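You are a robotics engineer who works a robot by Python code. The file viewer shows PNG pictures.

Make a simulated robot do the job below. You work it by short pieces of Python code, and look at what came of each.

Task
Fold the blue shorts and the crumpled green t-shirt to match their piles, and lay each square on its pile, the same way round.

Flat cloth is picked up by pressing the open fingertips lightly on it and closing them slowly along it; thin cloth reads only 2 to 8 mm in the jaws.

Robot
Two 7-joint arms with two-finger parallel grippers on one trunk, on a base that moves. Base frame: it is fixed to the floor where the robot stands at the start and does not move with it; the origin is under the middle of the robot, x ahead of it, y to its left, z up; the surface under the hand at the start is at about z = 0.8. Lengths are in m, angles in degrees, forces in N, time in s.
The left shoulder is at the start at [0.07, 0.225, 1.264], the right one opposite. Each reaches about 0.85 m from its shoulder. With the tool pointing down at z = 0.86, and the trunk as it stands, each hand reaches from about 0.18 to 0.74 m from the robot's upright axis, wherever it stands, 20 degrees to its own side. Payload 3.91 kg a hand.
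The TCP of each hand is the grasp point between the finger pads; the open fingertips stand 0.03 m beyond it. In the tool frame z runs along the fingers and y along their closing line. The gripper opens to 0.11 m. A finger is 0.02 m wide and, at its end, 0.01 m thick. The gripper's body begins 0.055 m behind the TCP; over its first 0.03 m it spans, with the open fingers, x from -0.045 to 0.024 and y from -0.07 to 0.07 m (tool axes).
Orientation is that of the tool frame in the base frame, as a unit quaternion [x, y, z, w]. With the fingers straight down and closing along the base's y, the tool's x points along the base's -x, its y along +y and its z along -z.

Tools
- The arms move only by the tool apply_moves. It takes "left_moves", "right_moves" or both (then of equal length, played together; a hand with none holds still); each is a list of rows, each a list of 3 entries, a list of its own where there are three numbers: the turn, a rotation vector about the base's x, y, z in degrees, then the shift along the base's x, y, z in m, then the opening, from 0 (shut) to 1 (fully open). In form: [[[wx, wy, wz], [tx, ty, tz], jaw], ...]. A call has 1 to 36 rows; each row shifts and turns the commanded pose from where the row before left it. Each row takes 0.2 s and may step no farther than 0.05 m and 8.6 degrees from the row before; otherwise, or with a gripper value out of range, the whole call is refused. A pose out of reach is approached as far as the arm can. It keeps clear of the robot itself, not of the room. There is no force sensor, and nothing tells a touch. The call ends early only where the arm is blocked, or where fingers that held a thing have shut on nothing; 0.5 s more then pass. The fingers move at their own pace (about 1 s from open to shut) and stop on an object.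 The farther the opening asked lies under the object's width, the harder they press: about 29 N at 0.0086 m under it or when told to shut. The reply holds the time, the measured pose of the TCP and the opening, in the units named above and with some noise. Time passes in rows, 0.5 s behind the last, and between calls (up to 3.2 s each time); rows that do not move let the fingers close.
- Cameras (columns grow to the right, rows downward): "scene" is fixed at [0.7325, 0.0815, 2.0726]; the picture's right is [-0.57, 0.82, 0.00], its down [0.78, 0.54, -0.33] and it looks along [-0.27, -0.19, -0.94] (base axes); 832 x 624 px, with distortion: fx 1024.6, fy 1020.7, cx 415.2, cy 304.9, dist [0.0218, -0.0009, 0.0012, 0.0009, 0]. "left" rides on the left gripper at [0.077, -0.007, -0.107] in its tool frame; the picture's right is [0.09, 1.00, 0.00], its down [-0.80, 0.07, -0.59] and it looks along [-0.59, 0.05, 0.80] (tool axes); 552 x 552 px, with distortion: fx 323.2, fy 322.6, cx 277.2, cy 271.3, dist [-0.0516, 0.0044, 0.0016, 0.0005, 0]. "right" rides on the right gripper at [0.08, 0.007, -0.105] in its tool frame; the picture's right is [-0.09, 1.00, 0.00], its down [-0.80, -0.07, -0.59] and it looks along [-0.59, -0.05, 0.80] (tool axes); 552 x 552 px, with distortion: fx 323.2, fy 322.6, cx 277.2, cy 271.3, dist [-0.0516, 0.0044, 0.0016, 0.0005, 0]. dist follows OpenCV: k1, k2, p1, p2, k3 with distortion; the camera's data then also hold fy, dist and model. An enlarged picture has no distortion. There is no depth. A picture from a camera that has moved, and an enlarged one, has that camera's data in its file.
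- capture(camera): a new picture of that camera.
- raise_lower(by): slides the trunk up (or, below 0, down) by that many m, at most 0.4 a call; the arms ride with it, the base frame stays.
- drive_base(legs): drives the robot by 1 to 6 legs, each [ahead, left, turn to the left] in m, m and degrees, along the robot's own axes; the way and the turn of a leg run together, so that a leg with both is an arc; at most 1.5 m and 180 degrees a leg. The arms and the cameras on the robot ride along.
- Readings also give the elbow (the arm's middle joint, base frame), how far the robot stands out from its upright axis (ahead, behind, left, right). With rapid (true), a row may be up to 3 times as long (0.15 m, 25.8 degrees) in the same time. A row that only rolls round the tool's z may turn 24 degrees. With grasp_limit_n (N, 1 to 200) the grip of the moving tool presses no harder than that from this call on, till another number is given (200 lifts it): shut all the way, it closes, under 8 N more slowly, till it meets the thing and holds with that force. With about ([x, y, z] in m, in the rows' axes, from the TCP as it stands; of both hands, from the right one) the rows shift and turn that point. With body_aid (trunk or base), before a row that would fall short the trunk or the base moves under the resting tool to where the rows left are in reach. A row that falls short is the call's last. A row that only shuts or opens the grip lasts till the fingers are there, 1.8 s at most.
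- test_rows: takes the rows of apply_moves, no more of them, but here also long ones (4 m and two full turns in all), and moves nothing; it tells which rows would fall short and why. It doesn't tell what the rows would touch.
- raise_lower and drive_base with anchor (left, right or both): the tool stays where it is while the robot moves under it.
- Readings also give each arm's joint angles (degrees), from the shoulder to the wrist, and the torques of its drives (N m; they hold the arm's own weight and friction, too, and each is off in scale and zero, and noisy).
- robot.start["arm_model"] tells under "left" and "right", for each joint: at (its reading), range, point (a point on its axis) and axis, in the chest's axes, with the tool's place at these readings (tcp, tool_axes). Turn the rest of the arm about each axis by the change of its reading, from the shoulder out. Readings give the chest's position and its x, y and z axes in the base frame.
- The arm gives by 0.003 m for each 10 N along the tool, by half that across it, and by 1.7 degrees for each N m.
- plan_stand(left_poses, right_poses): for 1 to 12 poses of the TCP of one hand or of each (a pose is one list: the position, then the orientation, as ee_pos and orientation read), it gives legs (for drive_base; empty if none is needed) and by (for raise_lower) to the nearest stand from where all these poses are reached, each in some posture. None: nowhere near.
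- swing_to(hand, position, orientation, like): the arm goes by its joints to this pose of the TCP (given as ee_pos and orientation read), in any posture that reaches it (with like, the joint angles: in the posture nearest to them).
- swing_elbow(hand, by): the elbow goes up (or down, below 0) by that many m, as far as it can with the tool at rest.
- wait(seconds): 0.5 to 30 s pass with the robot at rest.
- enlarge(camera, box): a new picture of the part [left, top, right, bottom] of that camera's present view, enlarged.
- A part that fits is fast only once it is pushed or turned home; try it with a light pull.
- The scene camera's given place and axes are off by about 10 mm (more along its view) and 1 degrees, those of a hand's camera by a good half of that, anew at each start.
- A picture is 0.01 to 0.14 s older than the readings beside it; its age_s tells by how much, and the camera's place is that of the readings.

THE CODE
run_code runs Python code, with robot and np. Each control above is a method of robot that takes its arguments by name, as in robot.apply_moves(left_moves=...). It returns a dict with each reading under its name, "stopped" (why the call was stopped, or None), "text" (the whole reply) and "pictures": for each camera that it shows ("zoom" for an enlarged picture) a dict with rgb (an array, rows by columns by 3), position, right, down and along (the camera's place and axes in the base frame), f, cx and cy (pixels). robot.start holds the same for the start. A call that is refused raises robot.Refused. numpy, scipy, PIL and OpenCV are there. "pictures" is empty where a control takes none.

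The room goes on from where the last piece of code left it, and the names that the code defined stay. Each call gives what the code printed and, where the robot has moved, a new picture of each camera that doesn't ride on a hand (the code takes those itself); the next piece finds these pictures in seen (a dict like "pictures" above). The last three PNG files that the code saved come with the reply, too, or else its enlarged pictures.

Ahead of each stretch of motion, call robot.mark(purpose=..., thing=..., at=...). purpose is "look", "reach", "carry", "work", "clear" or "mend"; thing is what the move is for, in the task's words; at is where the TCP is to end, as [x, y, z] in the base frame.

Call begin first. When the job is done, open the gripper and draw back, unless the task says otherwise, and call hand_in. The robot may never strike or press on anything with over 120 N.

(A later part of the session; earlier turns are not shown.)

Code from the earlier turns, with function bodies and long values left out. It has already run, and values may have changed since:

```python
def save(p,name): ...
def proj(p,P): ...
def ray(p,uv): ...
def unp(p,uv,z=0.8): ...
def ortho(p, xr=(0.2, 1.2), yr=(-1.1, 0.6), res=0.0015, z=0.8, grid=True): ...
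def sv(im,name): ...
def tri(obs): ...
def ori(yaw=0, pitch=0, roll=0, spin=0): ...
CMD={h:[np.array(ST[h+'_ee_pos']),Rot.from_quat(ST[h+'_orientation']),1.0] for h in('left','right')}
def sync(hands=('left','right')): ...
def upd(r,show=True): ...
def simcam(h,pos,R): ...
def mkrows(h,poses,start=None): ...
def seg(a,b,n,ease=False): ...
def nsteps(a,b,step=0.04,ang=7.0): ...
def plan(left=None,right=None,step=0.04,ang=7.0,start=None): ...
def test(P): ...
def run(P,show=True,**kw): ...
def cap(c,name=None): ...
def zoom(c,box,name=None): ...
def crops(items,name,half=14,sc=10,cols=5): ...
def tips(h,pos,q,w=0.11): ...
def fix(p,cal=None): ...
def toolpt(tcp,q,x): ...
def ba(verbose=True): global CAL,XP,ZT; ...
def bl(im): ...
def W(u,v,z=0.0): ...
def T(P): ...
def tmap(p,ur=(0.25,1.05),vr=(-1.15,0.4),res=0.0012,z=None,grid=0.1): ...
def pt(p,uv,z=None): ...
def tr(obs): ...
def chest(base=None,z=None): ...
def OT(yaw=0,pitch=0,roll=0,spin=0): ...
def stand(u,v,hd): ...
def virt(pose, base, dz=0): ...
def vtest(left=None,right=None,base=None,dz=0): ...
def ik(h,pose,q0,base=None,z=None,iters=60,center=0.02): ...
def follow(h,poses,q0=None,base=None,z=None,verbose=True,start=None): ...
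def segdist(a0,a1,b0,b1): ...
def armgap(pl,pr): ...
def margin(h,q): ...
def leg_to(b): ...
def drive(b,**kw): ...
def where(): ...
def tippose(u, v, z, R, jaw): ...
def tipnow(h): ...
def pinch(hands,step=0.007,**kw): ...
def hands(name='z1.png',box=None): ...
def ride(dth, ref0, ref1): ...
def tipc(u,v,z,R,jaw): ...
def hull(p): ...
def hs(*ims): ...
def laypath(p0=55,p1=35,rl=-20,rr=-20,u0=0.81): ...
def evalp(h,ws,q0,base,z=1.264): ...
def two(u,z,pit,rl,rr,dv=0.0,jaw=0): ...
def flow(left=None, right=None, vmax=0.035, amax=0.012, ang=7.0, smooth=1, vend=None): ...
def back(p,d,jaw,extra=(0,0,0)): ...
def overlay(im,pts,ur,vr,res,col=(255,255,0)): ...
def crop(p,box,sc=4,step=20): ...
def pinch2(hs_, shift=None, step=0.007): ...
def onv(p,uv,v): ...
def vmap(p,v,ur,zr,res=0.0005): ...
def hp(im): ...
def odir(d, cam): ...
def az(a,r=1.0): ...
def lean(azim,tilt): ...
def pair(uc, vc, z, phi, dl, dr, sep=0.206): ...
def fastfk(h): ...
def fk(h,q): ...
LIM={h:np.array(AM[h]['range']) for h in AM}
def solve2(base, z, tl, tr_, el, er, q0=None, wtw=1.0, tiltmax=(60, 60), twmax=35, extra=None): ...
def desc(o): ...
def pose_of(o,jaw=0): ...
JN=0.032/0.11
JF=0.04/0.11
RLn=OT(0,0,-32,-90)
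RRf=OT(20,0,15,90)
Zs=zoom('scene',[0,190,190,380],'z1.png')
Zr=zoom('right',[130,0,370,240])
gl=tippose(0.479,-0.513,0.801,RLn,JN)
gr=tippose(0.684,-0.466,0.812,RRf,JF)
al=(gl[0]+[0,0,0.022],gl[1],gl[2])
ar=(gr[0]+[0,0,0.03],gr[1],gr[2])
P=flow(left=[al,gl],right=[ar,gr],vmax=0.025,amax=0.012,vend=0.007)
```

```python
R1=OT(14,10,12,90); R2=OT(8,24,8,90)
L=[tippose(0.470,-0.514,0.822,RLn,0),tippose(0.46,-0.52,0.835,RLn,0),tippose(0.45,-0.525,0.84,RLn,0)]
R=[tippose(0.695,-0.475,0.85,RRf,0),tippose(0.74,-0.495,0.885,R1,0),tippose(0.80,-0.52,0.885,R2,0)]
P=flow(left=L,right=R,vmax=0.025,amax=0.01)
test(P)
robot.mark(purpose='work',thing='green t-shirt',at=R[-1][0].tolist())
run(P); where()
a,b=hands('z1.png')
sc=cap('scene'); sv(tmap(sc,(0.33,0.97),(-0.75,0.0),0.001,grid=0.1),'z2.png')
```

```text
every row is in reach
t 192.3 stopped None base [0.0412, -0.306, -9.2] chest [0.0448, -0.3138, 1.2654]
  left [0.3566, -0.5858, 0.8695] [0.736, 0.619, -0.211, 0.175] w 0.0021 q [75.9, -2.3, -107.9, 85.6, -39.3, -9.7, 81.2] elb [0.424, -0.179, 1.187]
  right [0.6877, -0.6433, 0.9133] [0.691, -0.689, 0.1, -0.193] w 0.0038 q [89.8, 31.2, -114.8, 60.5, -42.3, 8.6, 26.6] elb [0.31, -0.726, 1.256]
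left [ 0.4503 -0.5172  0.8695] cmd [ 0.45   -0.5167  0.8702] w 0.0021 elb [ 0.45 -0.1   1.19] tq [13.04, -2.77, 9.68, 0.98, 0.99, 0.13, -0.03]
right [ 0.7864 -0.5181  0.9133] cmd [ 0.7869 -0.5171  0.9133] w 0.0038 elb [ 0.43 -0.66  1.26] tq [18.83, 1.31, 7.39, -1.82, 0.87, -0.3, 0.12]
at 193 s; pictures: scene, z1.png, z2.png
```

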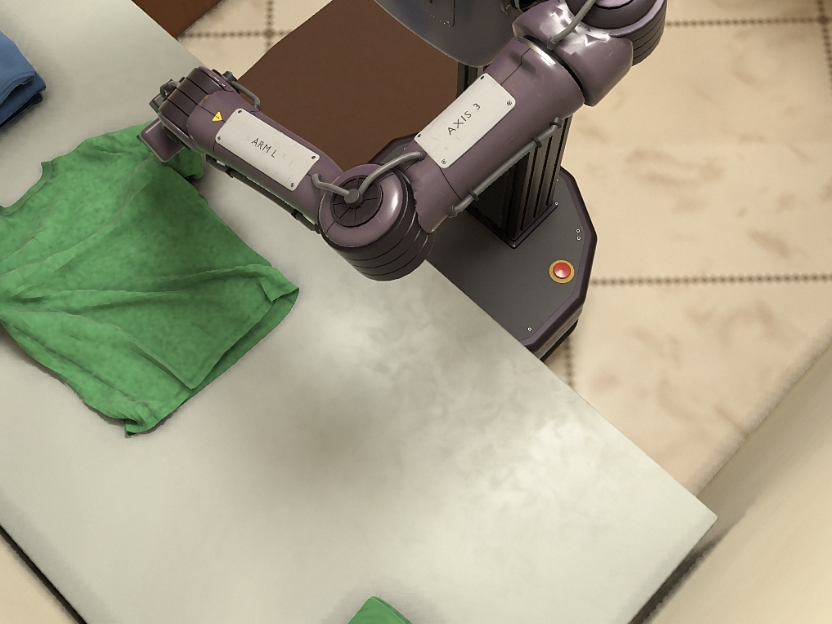

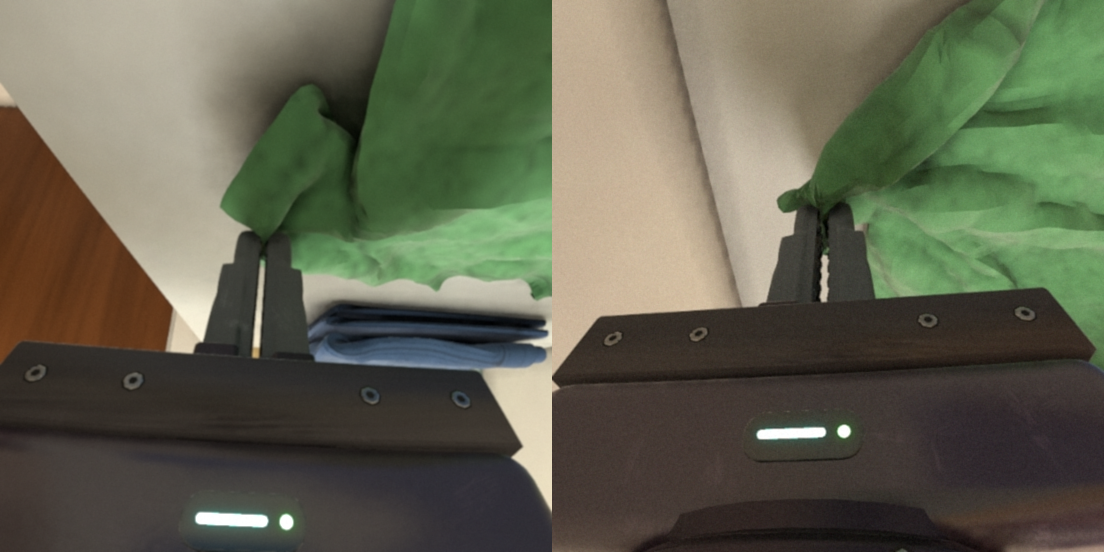

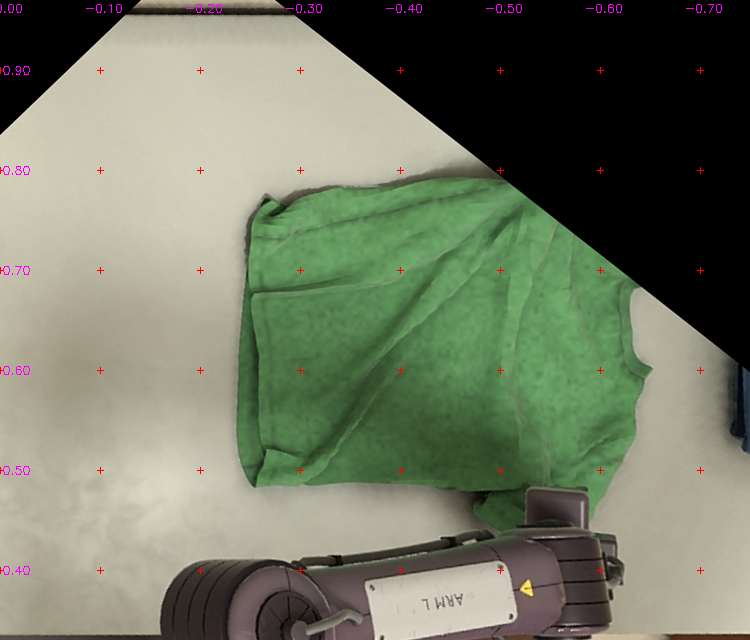

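```python
Zr=zoom('right',[180,20,520,360],'z1.png')
Zs=zoom('scene',[0,110,320,450],'z2.png')
Zr2=zoom('right',[210,150,350,290],'z3.png')
```

```text
at 193 s; pictures: z1.png, z2.png, z3.png
```

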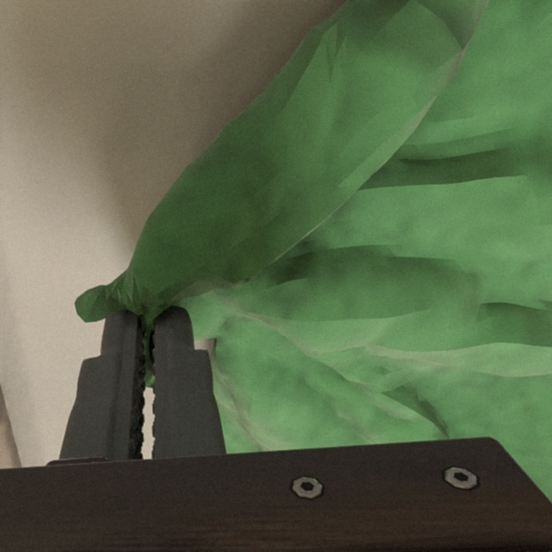

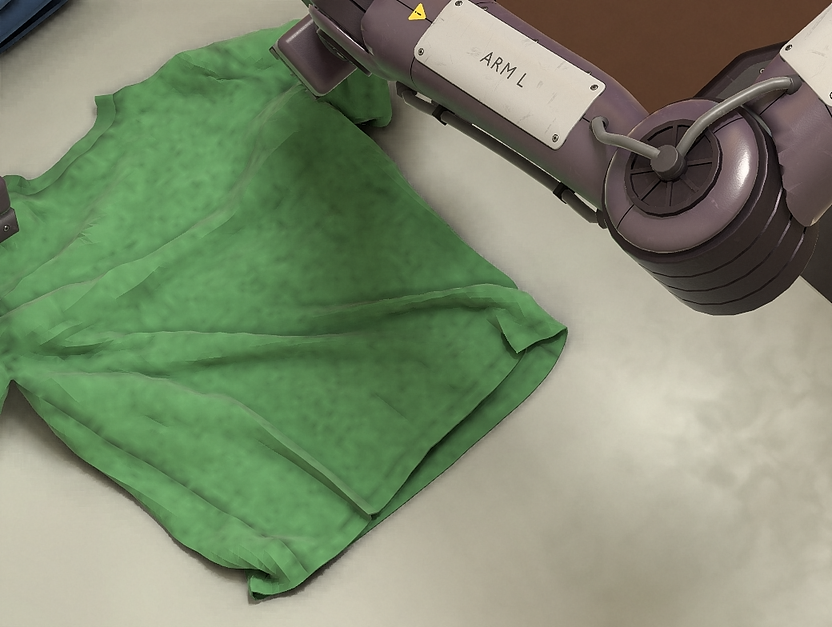

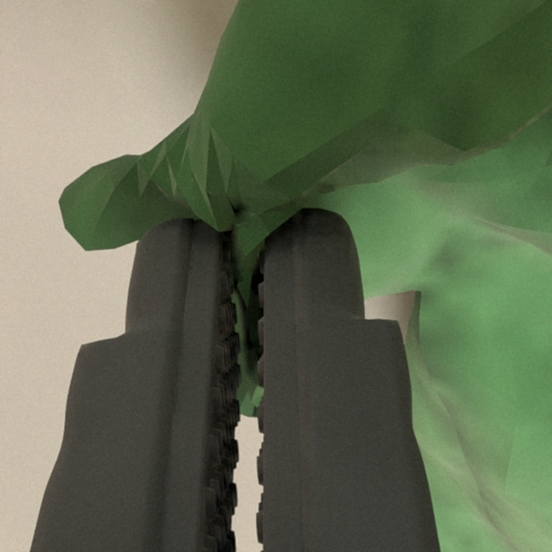

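```python
where(); print(tipnow('left'),tipnow('right'))
Zs=zoom('scene',[0,250,120,370],'z1.png')
Zr=zoom('right',[250,120,450,320],'z2.png')
a=cap('left'); b=cap('right'); sc=cap('scene')
Zl=zoom('left',[200,60,552,330],'z3.png')
print(Zs['rgb'].shape,Zr['rgb'].shape,Zl['rgb'].shape)
print('tip in scene',proj(fix(sc),W(*tipnow('right'))))
```

```text
left [ 0.4503 -0.5172  0.8695] cmd [ 0.45   -0.5167  0.8702] w 0.0021 elb [ 0.45 -0.1   1.19] tq [13.04, -2.77, 9.68, 0.98, 0.99, 0.13, -0.03]
right [ 0.7864 -0.5181  0.9133] cmd [ 0.7869 -0.5171  0.9133] w 0.0038 elb [ 0.43 -0.66  1.26] tq [18.83, 1.31, 7.39, -1.82, 0.87, -0.3, 0.12]
[ 0.4502 -0.5254  0.8393] [ 0.7994 -0.521   0.885 ]
(627, 832, 3) (552, 552, 3) (552, 552, 3)
tip in scene [-39.44825745 297.59531193]
at 193 s; pictures: z1.png, z2.png, z3.png
```

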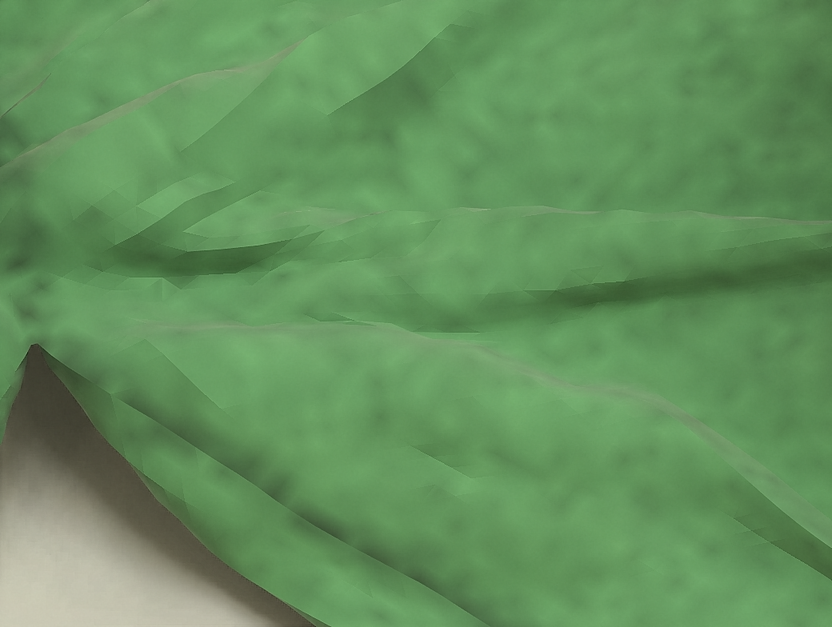

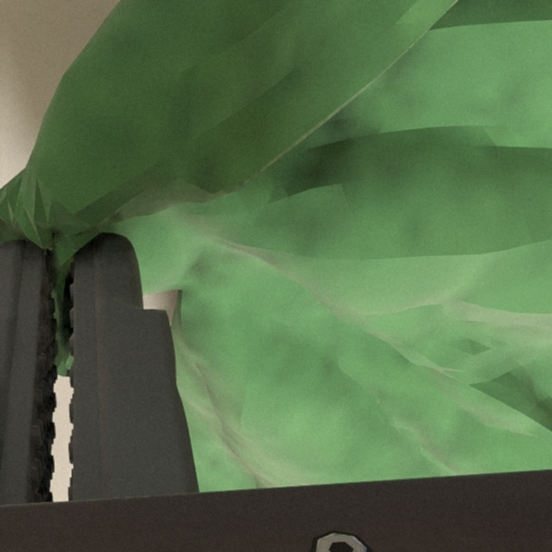

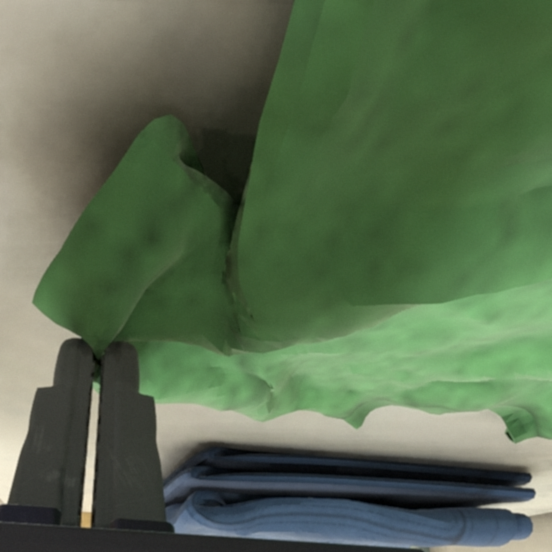

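```python
print('notch',tr([(Zs,(35,344)),(Zr,(181,290))]))
print('fold',tr([(Zs,(150,335)),(Zr,(180,320))]))
Zs2=zoom('scene',[0,110,220,275],'z1.png')
sv(crop(a,(200,60,552,330),3),'z2.png')
sv(crop(b,(200,0,552,300),3),'z3.png')
```

```text
notch (array([ 0.7843, -0.4898,  0.8488]), [[6.7, -4.1], [-7.7, -2.4]])
fold (array([ 0.7739, -0.476 ,  0.8432]), [[-31.4, 19.8], [34.5, 11.4]])
at 193 s; pictures: z1.png, z2.png, z3.png
```

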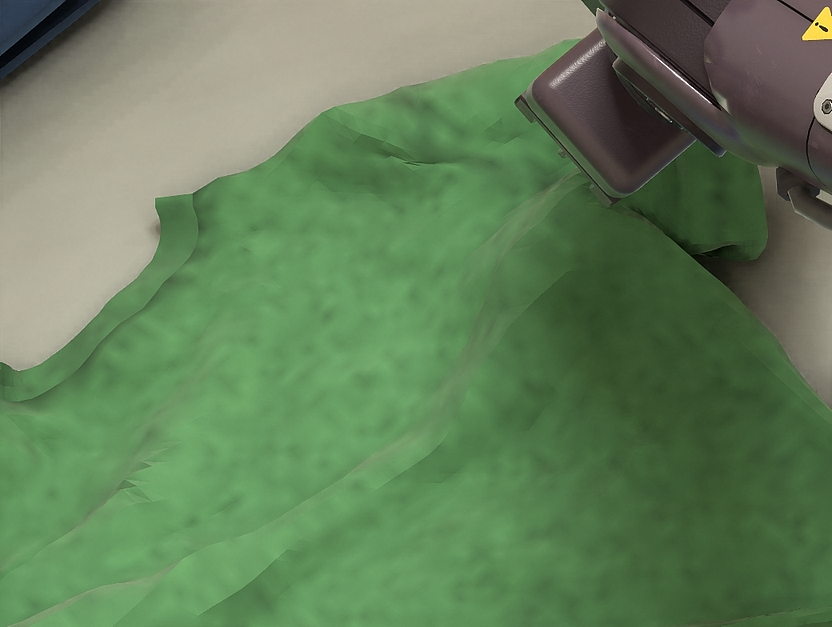

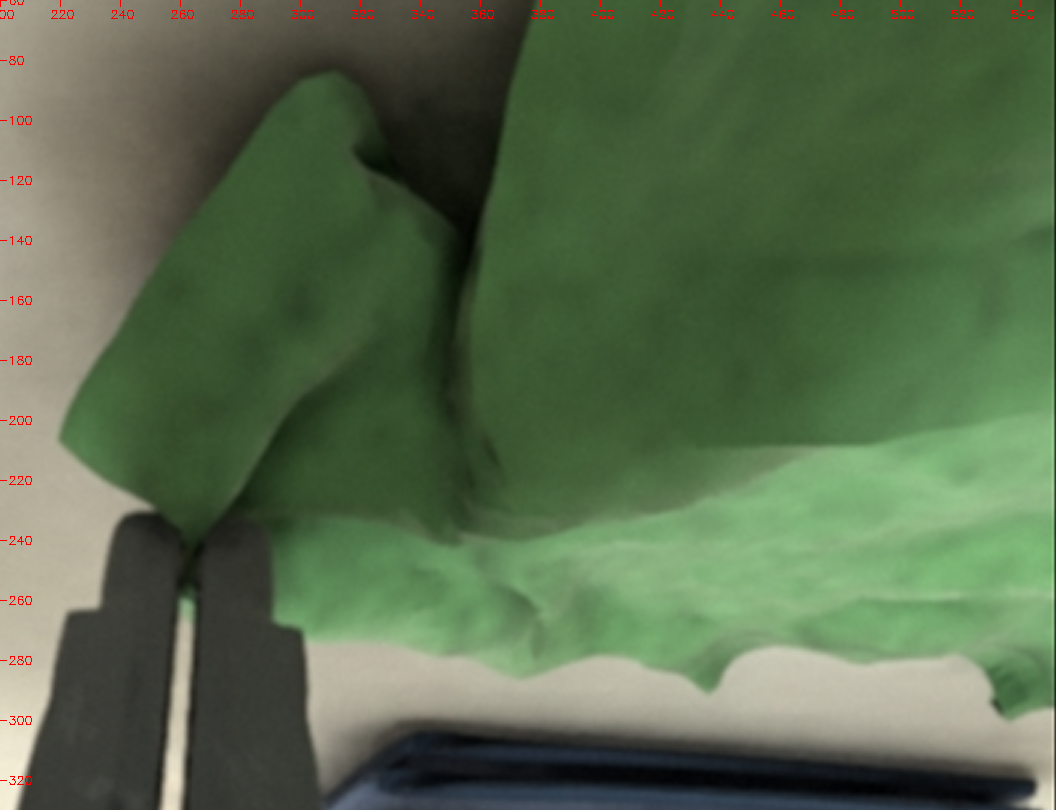

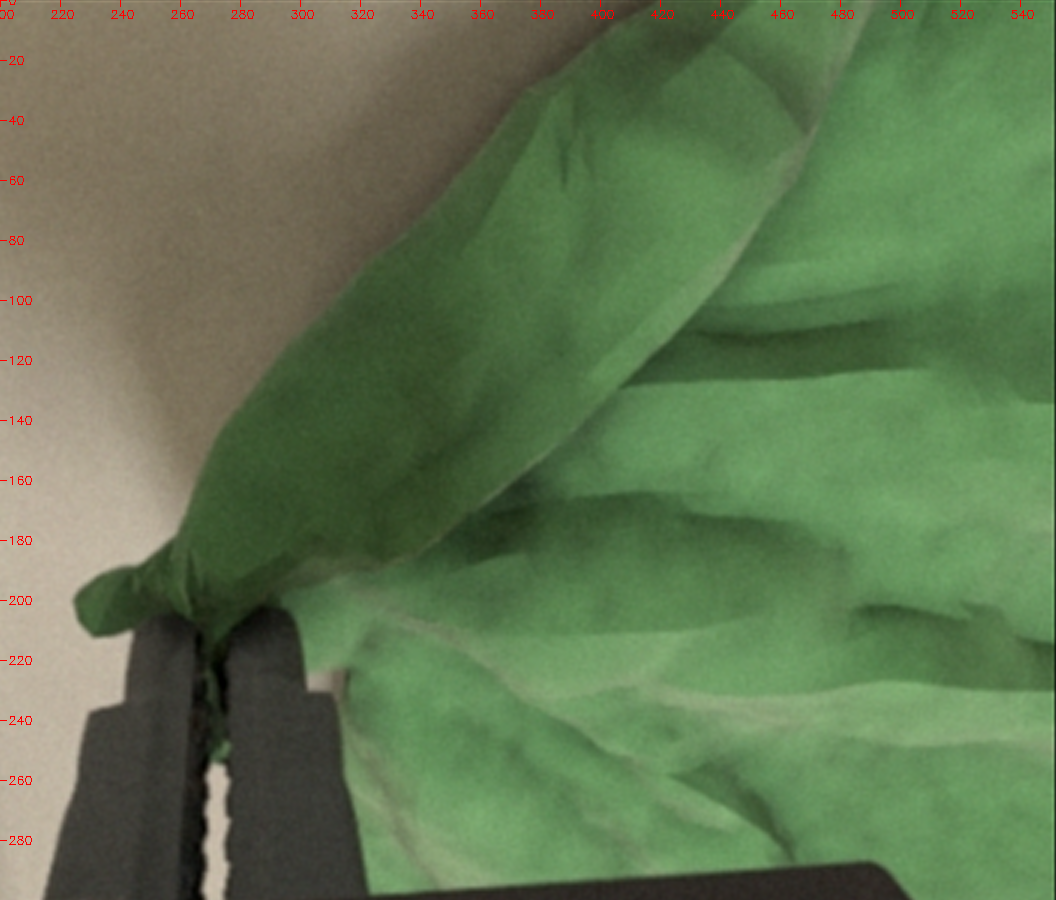

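```python
Z1=zoom('scene',[80,345,220,450],'z1.png')
Z2=zoom('scene',[190,255,330,360],'z2.png')
Z3=zoom('scene',[0,290,200,440],'z3.png')
```

```text
at 193 s; pictures: z1.png, z2.png, z3.png
```

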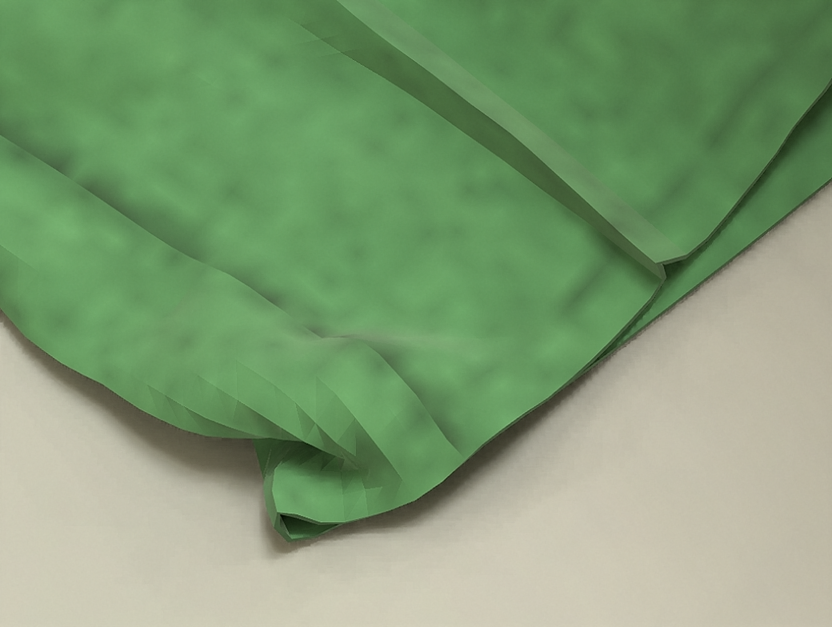

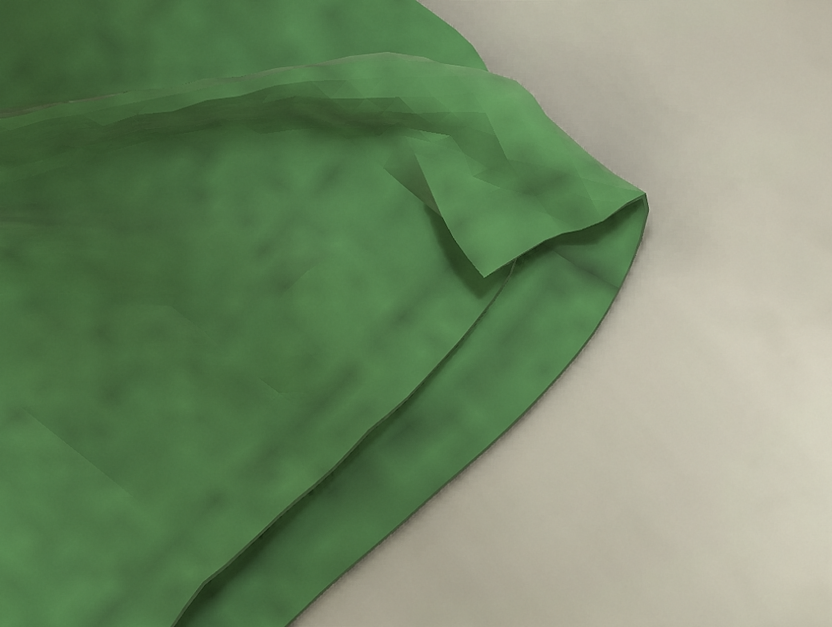

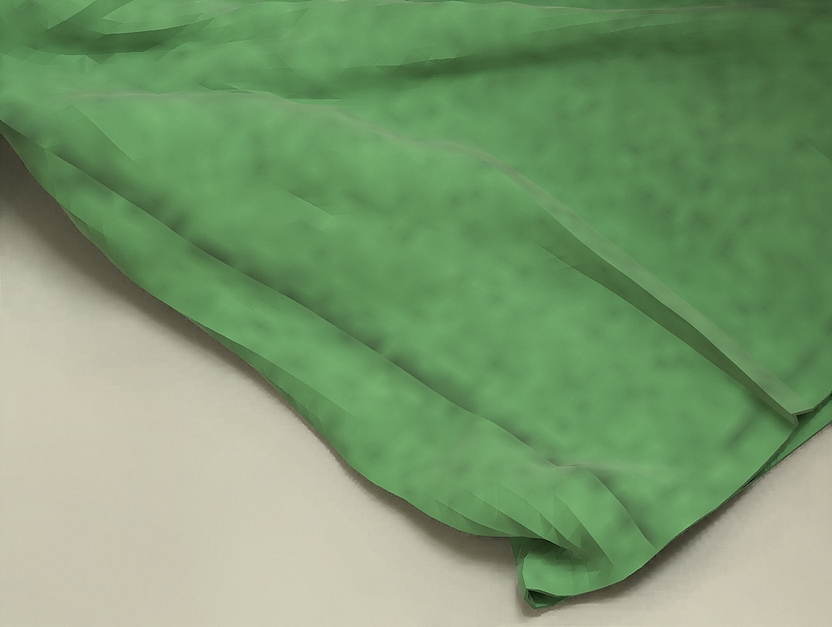

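```python
R3=OT(5,32,8,90); R4=OT(5,35,8,90)
L=[tippose(0.442,-0.545,0.832,RLn,0),tippose(0.435,-0.557,0.818,RLn,0),tippose(0.432,-0.562,0.808,RLn,0)]
R=[tippose(0.835,-0.518,0.868,R3,0),tippose(0.842,-0.492,0.835,R4,0),tippose(0.84,-0.475,0.812,R4,0)]
P=flow(left=L,right=R,vmax=0.02,amax=0.01)
test(P); print(hull(R[-1]).max(0),hull(R[-1]).min(0))
robot.mark(purpose='work',thing='green t-shirt',at=R[-1][0].tolist())
run(P); where()
a,b=hands('z1.png')
sc=cap('scene'); sv(tmap(sc,(0.33,0.97),(-0.75,0.0),0.001,grid=0.1),'z2.png')
```

```text
every row is in reach
[ 0.85254512 -0.43309968  0.98112362] [ 0.68920893 -0.59820007  0.8390899 ]
t 194.9 stopped None base [0.0412, -0.306, -9.2] chest [0.0447, -0.3139, 1.266]
  left [0.3326, -0.6195, 0.8378] [0.736, 0.619, -0.21, 0.176] w 0.0021 q [71.4, -10.4, -110.8, 76.5, -36.6, -10.5, 80.3] elb [0.404, -0.217, 1.167]
  right [0.7296, -0.6047, 0.8369] [-0.659, 0.687, -0.174, 0.253] w 0.0038 q [76.4, 21.8, -113.0, 48.3, -25.4, -0.6, 26.5] elb [0.327, -0.683, 1.192]
left [ 0.4323 -0.5545  0.8378] cmd [ 0.432  -0.5537  0.8382] w 0.0021 elb [ 0.43 -0.15  1.17] tq [12.8, -4.16, 8.9, 2.56, 0.96, 0.55, -0.01]
right [ 0.8212 -0.473   0.8369] cmd [ 0.8219 -0.4718  0.8374] w 0.0038 elb [ 0.44 -0.62  1.19] tq [19.51, 0.59, 6.52, -1.66, 1.26, -0.36, 0.09]
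at 195 s; pictures: scene, z1.png, z2.png
```

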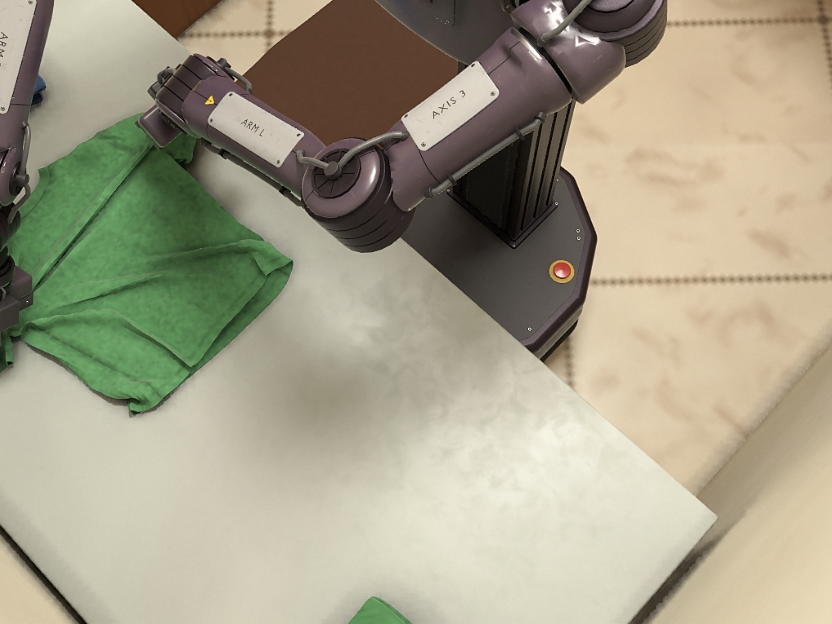

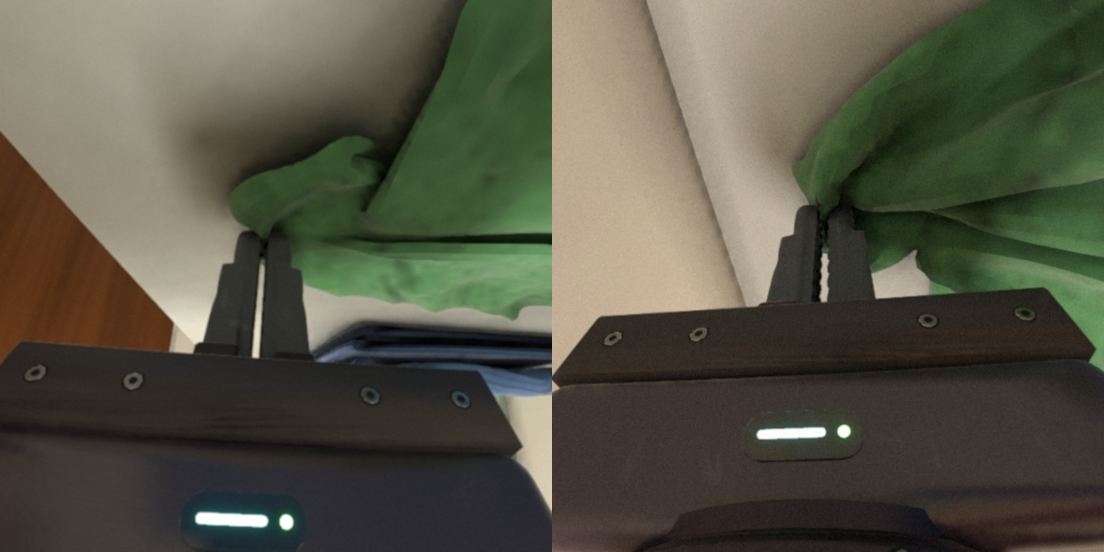

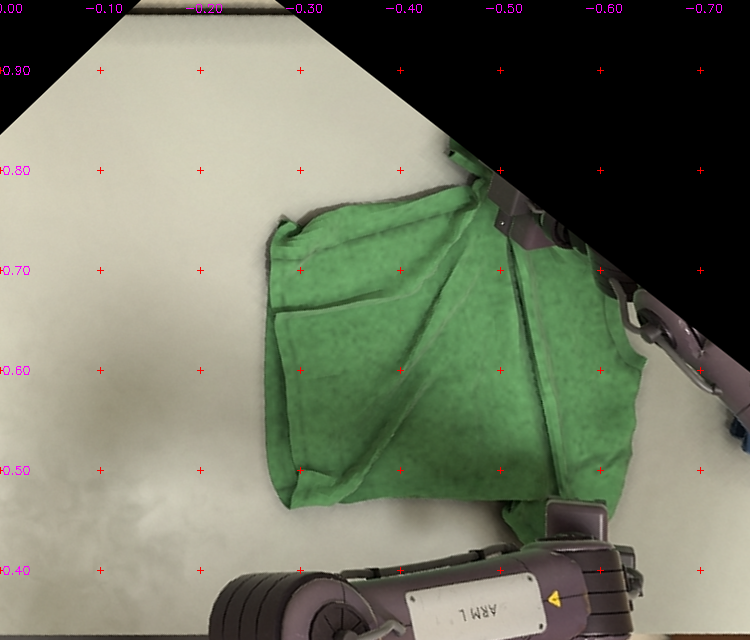

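```python
Z1=zoom('scene',[80,325,220,430],'z1.png')
Z2=zoom('scene',[185,225,325,330],'z2.png')
Z3=zoom('scene',[0,200,320,440])
sv(tmap(Z3,(0.42,0.82),(-0.50,-0.20),0.0005,z=0.806,grid=0.02),'z3.png')
```

```text
at 195 s; pictures: z1.png, z2.png, z3.png
```

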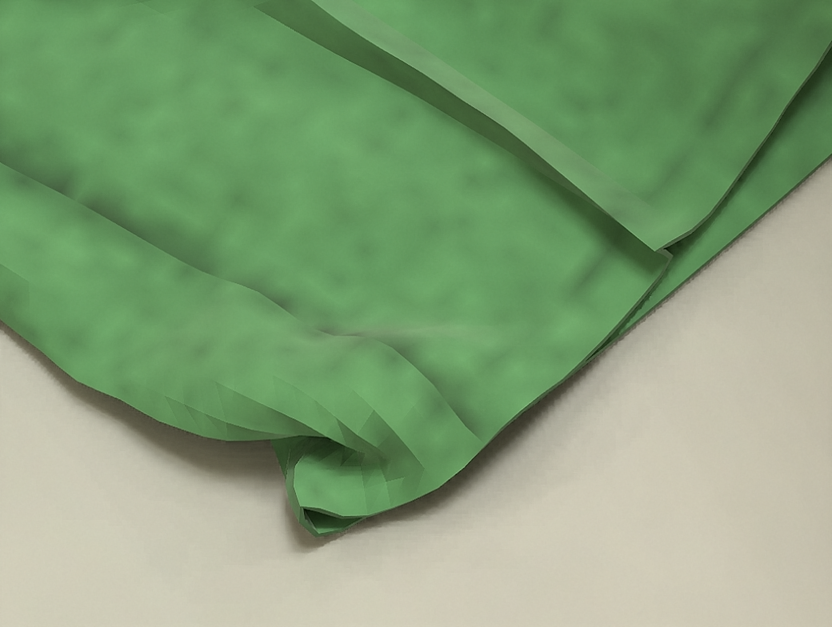

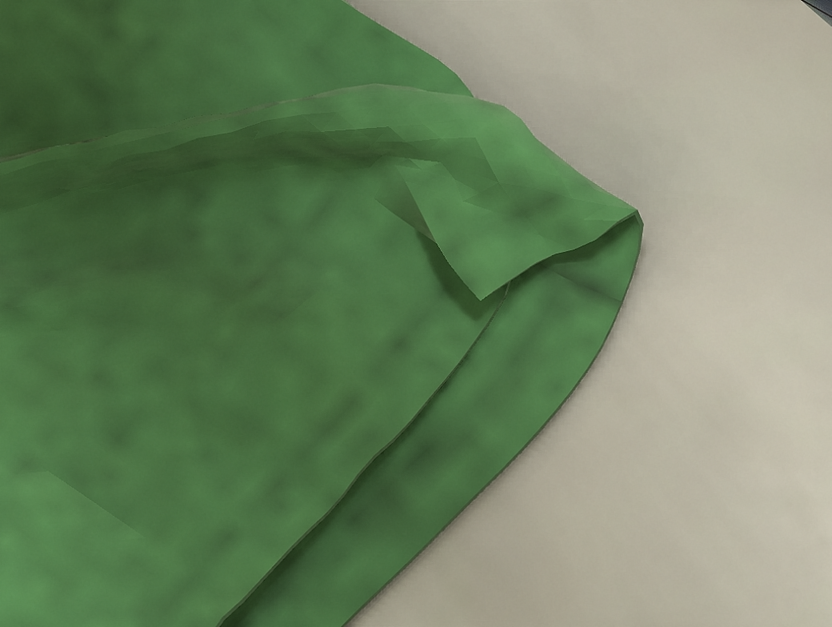

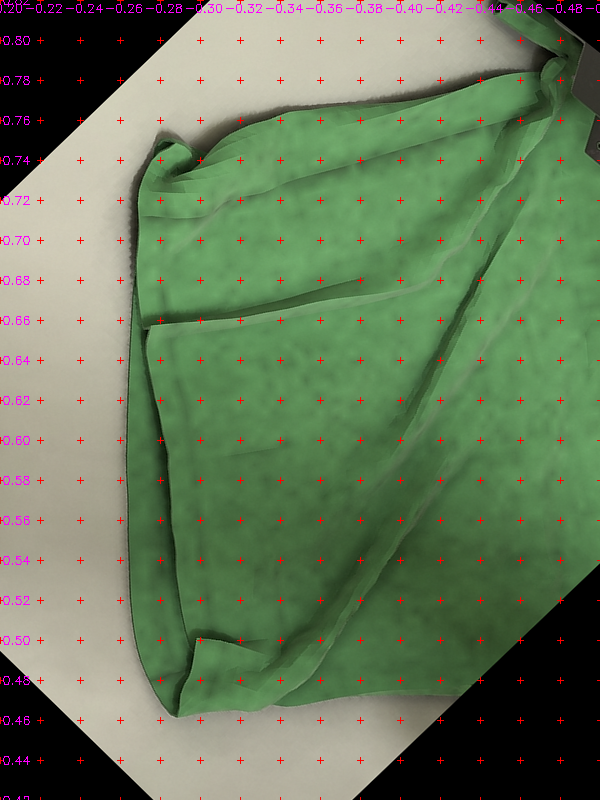

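```python
RLh=OT(0,0,-25,-90); RRh=OT(0,0,8,90); JH=0.036/0.11
l0=tuple(CMD['left']); r0=tuple(CMD['right'])
L=[back(l0,0.04,0.22,(0,0,0.015)),tippose(0.46,-0.45,0.90,RLn,0.25),tippose(0.54,-0.28,0.92,RLh,JH),tippose(0.66,-0.23,0.91,RLh,JH),tippose(0.712,-0.25,0.875,RLh,JH)]
R=[back(r0,0.04,0.22,(0,0,0.02)),tippose(0.78,-0.49,0.91,OT(5,25,8,90),0.25),tippose(0.62,-0.50,0.92,OT(0,10,8,90),JH),tippose(0.50,-0.40,0.91,RRh,JH),tippose(0.472,-0.285,0.87,RRh,JH)]
P=flow(left=L,right=R,vmax=0.045,amax=0.015)
print(len(P['left'])); test(P)
fl=follow('left',P['left'],verbose=False); fr=follow('right',P['right'],verbose=False)
for (ql,pl),(qr,pr),wl,wr in zip(fl,fr,P['left'],P['right']):
    print(T(wl[0]).round(2),T(wr[0]).round(2),ql.round(),qr.round(),'gap %.2f'%armgap(pl,pr),T(pl[3]).round(2),T(pr[3]).round(2))
print(LIM)
```

```text
17
every row is in reach
[ 0.43 -0.55  0.85] [ 0.82 -0.47  0.85] [  72.  -10. -110.   77.  -37.  -10.   80.] [  77.   22. -112.   49.  -26.   -1.   26.] gap 0.20 [ 0.44 -0.14  1.17] [ 0.44 -0.62  1.19]
[ 0.43 -0.54  0.86] [ 0.81 -0.48  0.87] [  74.   -7. -108.   82.  -40.  -11.   81.] [  79.   27. -111.   56.  -28.   -3.   26.] gap 0.22 [ 0.44 -0.13  1.18] [ 0.43 -0.64  1.21]
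[ 0.44 -0.52  0.89] [ 0.8  -0.48  0.89] [  76.   -2. -105.   88.  -42.  -11.   83.] [  83.   31. -110.   64.  -33.   -5.   28.] gap 0.23 [ 0.45 -0.1   1.19] [ 0.43 -0.66  1.23]
[ 0.45 -0.48  0.91] [ 0.78 -0.48  0.92] [  79.    5. -104.   95.  -44.  -11.   83.] [  86.   33. -109.   67.  -40.   -3.   29.] gap 0.26 [ 0.46 -0.06  1.2 ] [ 0.43 -0.67  1.24]
[ 0.46 -0.44  0.93] [ 0.76 -0.49  0.93] [  81.   13. -103.  101.  -45.   -9.   82.] [  89.   34. -108.   70.  -47.   -1.   31.] gap 0.27 [ 0.45 -0.03  1.21] [ 0.42 -0.68  1.25]
[ 0.48 -0.41  0.93] [ 0.73 -0.49  0.94] [  83.   19. -102.  104.  -47.   -6.   80.] [  90.   38. -107.   76.  -52.   -2.   35.] gap 0.26 [0.45 0.01 1.23] [ 0.41 -0.69  1.26]
[ 0.5  -0.37  0.94] [ 0.7  -0.49  0.94] [  85.   24. -103.  105.  -49.   -2.   77.] [  91.   41. -106.   84.  -56.   -3.   39.] gap 0.23 [0.44 0.03 1.24] [ 0.4  -0.71  1.27]
[ 0.52 -0.33  0.94] [ 0.66 -0.49  0.95] [  87.   30. -103.  105.  -51.    1.   74.] [  92.   45. -105.   90.  -60.   -3.   43.] gap 0.22 [0.43 0.06 1.25] [ 0.39 -0.72  1.27]
[ 0.54 -0.29  0.95] [ 0.63 -0.49  0.95] [  89.   33. -104.  104.  -53.    5.   70.] [  92.   47. -104.   96.  -64.   -3.   48.] gap 0.22 [0.42 0.08 1.26] [ 0.38 -0.73  1.27]
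[ 0.57 -0.27  0.95] [ 0.59 -0.47  0.95] [  90.   35. -104.   99.  -53.    8.   65.] [  92.   47. -104.  102.  -67.   -3.   54.] gap 0.21 [0.42 0.08 1.26] [ 0.38 -0.73  1.27]
[ 0.6  -0.25  0.95] [ 0.56 -0.45  0.95] [  90.   33. -105.   92.  -54.   13.   60.] [  91.   45. -103.  107.  -69.   -3.   60.] gap 0.20 [0.42 0.08 1.26] [ 0.39 -0.72  1.27]
[ 0.63 -0.24  0.94] [ 0.53 -0.42  0.94] [  90.   31. -106.   83.  -54.   17.   55.] [  90.   42. -102.  110.  -70.   -3.   67.] gap 0.21 [0.43 0.06 1.26] [ 0.4  -0.71  1.26]
[ 0.66 -0.23  0.94] [ 0.5  -0.38  0.94] [  90.   27. -107.   74.  -54.   21.   51.] [  89.   37. -102.  111.  -71.   -3.   74.] gap 0.22 [0.44 0.05 1.26] [ 0.42 -0.69  1.26]
[ 0.68 -0.23  0.93] [ 0.49 -0.35  0.92] [  88.   23. -108.   66.  -54.   24.   49.] [  87.   30. -102.  110.  -70.   -6.   79.] gap 0.22 [0.44 0.03 1.25] [ 0.43 -0.65  1.25]
[ 0.7  -0.24  0.92] [ 0.48 -0.31  0.91] [  87.   18. -109.   58.  -53.   26.   47.] [  85.   23. -103.  107.  -69.   -7.   82.] gap 0.23 [0.45 0.   1.24] [ 0.45 -0.62  1.24]
[ 0.71 -0.24  0.91] [ 0.47 -0.29  0.9 ] [  86.   15. -110.   53.  -53.   28.   46.] [  84.   19. -103.  104.  -69.   -8.   84.] gap 0.24 [ 0.45 -0.01  1.24] [ 0.45 -0.6   1.23]
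[ 0.71 -0.25  0.91] [ 0.47 -0.28  0.9 ] [  86.   14. -110.   51.  -53.   29.   45.] [  84.   17. -103.  103.  -68.   -8.   85.] gap 0.24 [ 0.46 -0.02  1.24] [ 0.45 -0.59  1.23]
{'left': array([[ -66.,  170.],
       [ -23.,  147.],
       [-147.,  147.],
       [   2.,  144.],
       [ -84.,   84.],
       [-115.,  115.],
       [-172.,  172.]]), 'right': array([[ -66.,  170.],
       [ -23.,  147.],
       [-147.,  147.],
       [   2.,  144.],
       [ -84.,   84.],
       [-115.,  115.],
       [-172.,  172.]])}
at 195 s; pictures: scene
```

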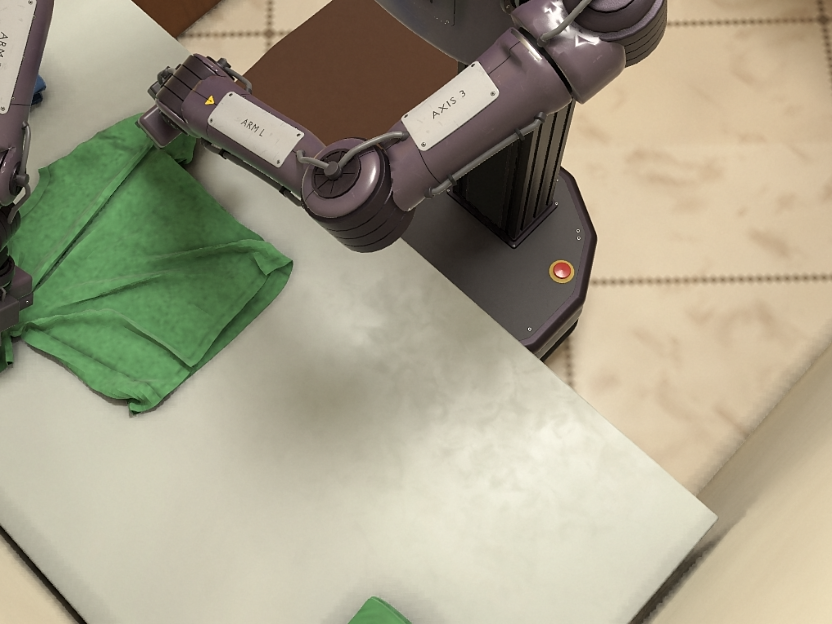

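```python
robot.mark(purpose='clear',thing='green t-shirt',at=R[1][0].tolist())
P1=flow(left=L[:2],right=R[:2],vmax=0.04,amax=0.015,vend=0.02)
P1['left']=[(l0[0],l0[1],0.22)]+P1['left']; P1['right']=[(r0[0],r0[1],0.22)]+P1['right']
run(P1); 
a,b=hands('z1.png')
sc=cap('scene'); sv(tmap(sc,(0.33,0.97),(-0.75,0.0),0.001,grid=0.1),'z2.png')
sv(hs(tmap(a,(0.36,0.70),(-0.72,-0.40),0.0007,z=0.806,grid=0.02*2),tmap(b,(0.6,0.94),(-0.72,-0.40),0.0007,z=0.808,grid=0.04)),'z3.png')
```

```text
t 197.7 stopped None base [0.0412, -0.306, -9.2] chest [0.0448, -0.3133, 1.2659]
  left [0.3785, -0.5134, 0.93] [0.736, 0.619, -0.21, 0.178] w 0.0283 q [83.6, 13.1, -104.6, 103.2, -43.3, -8.1, 84.1] elb [0.443, -0.1, 1.228]
  right [0.6728, -0.6101, 0.9381] [-0.67, 0.706, -0.113, 0.198] w 0.0255 q [91.9, 34.1, -111.3, 71.5, -45.5, 0.2, 33.6] elb [0.301, -0.738, 1.267]
at 198 s; pictures: scene, z1.png, z2.png, z3.png
```

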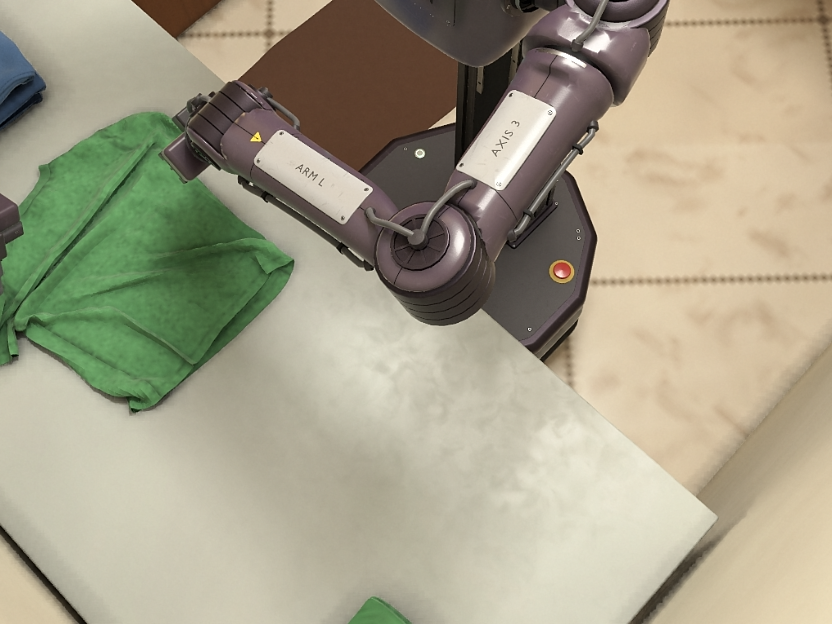

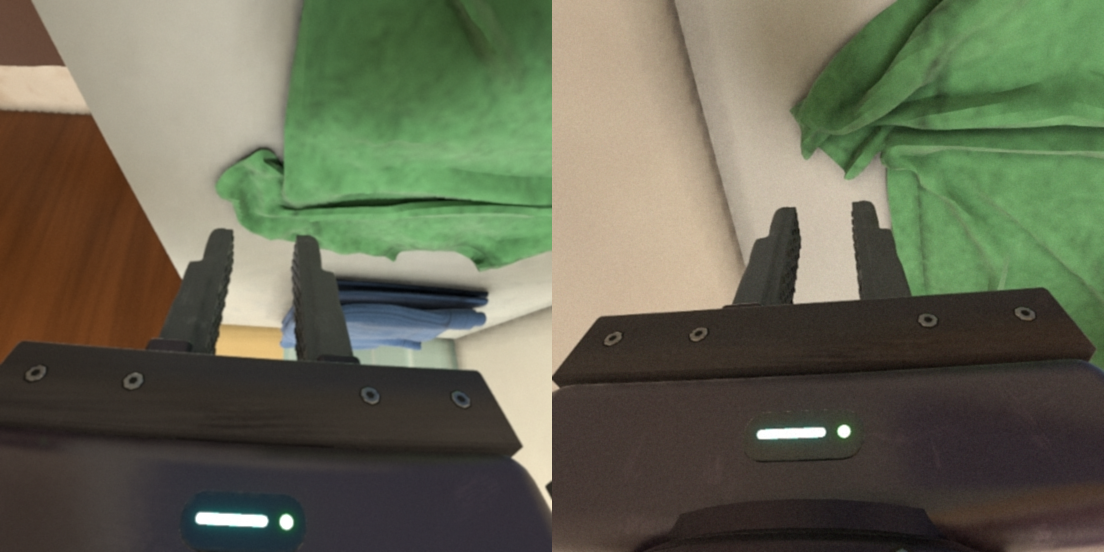

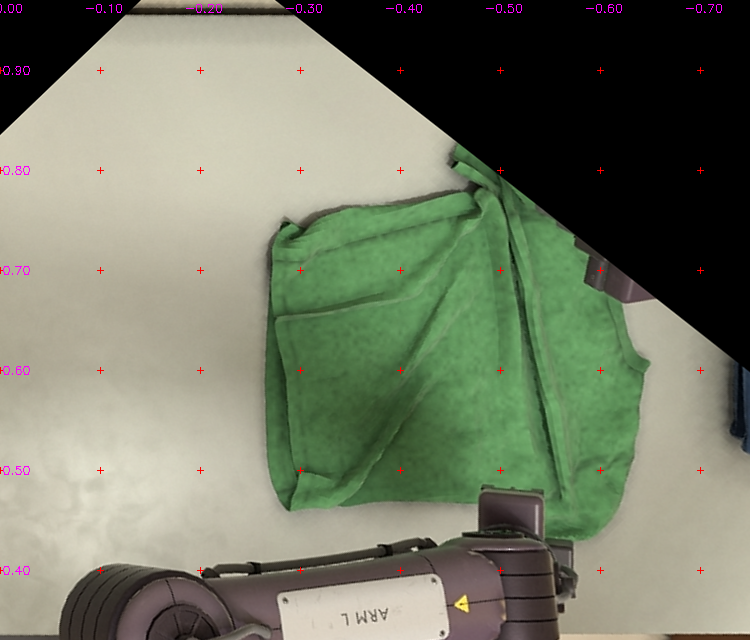

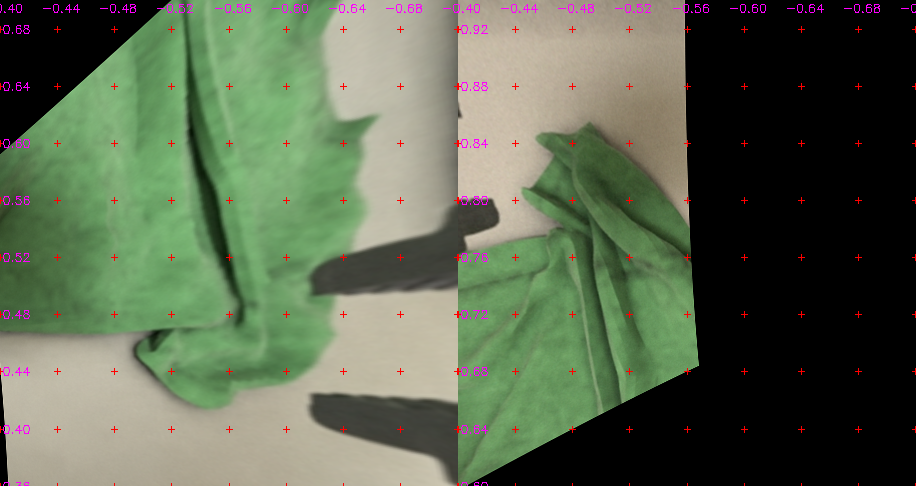

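```python
P=flow(left=L[2:],right=R[2:],vmax=0.045,amax=0.018)
robot.mark(purpose='reach',thing='green t-shirt',at=L[-1][0].tolist())
run(P); where()
a,b=hands('z1.png')
Zl=zoom('left',[150,30,420,300]); Zr=zoom('right',[150,30,420,300])
sv(hs(Zl['rgb'],Zr['rgb']),'z2.png')
```

```text
t 201.4 stopped None base [0.0412, -0.306, -9.2] chest [0.0452, -0.3118, 1.2662]
  left [0.6601, -0.3631, 0.9054] [0.747, 0.629, -0.165, 0.139] w 0.0363 q [88.2, 14.7, -114.7, 54.6, -48.8, 30.1, 49.5] elb [0.445, -0.091, 1.249]
  right [0.418, -0.3576, 0.9011] [-0.642, 0.764, 0.045, 0.055] w 0.0353 q [86.6, 17.2, -106.0, 105.0, -66.1, -7.4, 86.5] elb [0.347, -0.662, 1.244]
left [ 0.7119 -0.2465  0.9054] cmd [ 0.712  -0.2455  0.906 ] w 0.0363 elb [ 0.45 -0.01  1.25] tq [19.39, 0.45, 6.92, -1.9, 0.61, 0.35, 0.02]
right [ 0.4723 -0.282   0.9011] cmd [ 0.472  -0.2803  0.901 ] w 0.0353 elb [ 0.45 -0.59  1.24] tq [13.23, 0.42, 8.56, 0.73, 0.25, -0.1, 0.05]
at 201 s; pictures: scene, z1.png, z2.png
```

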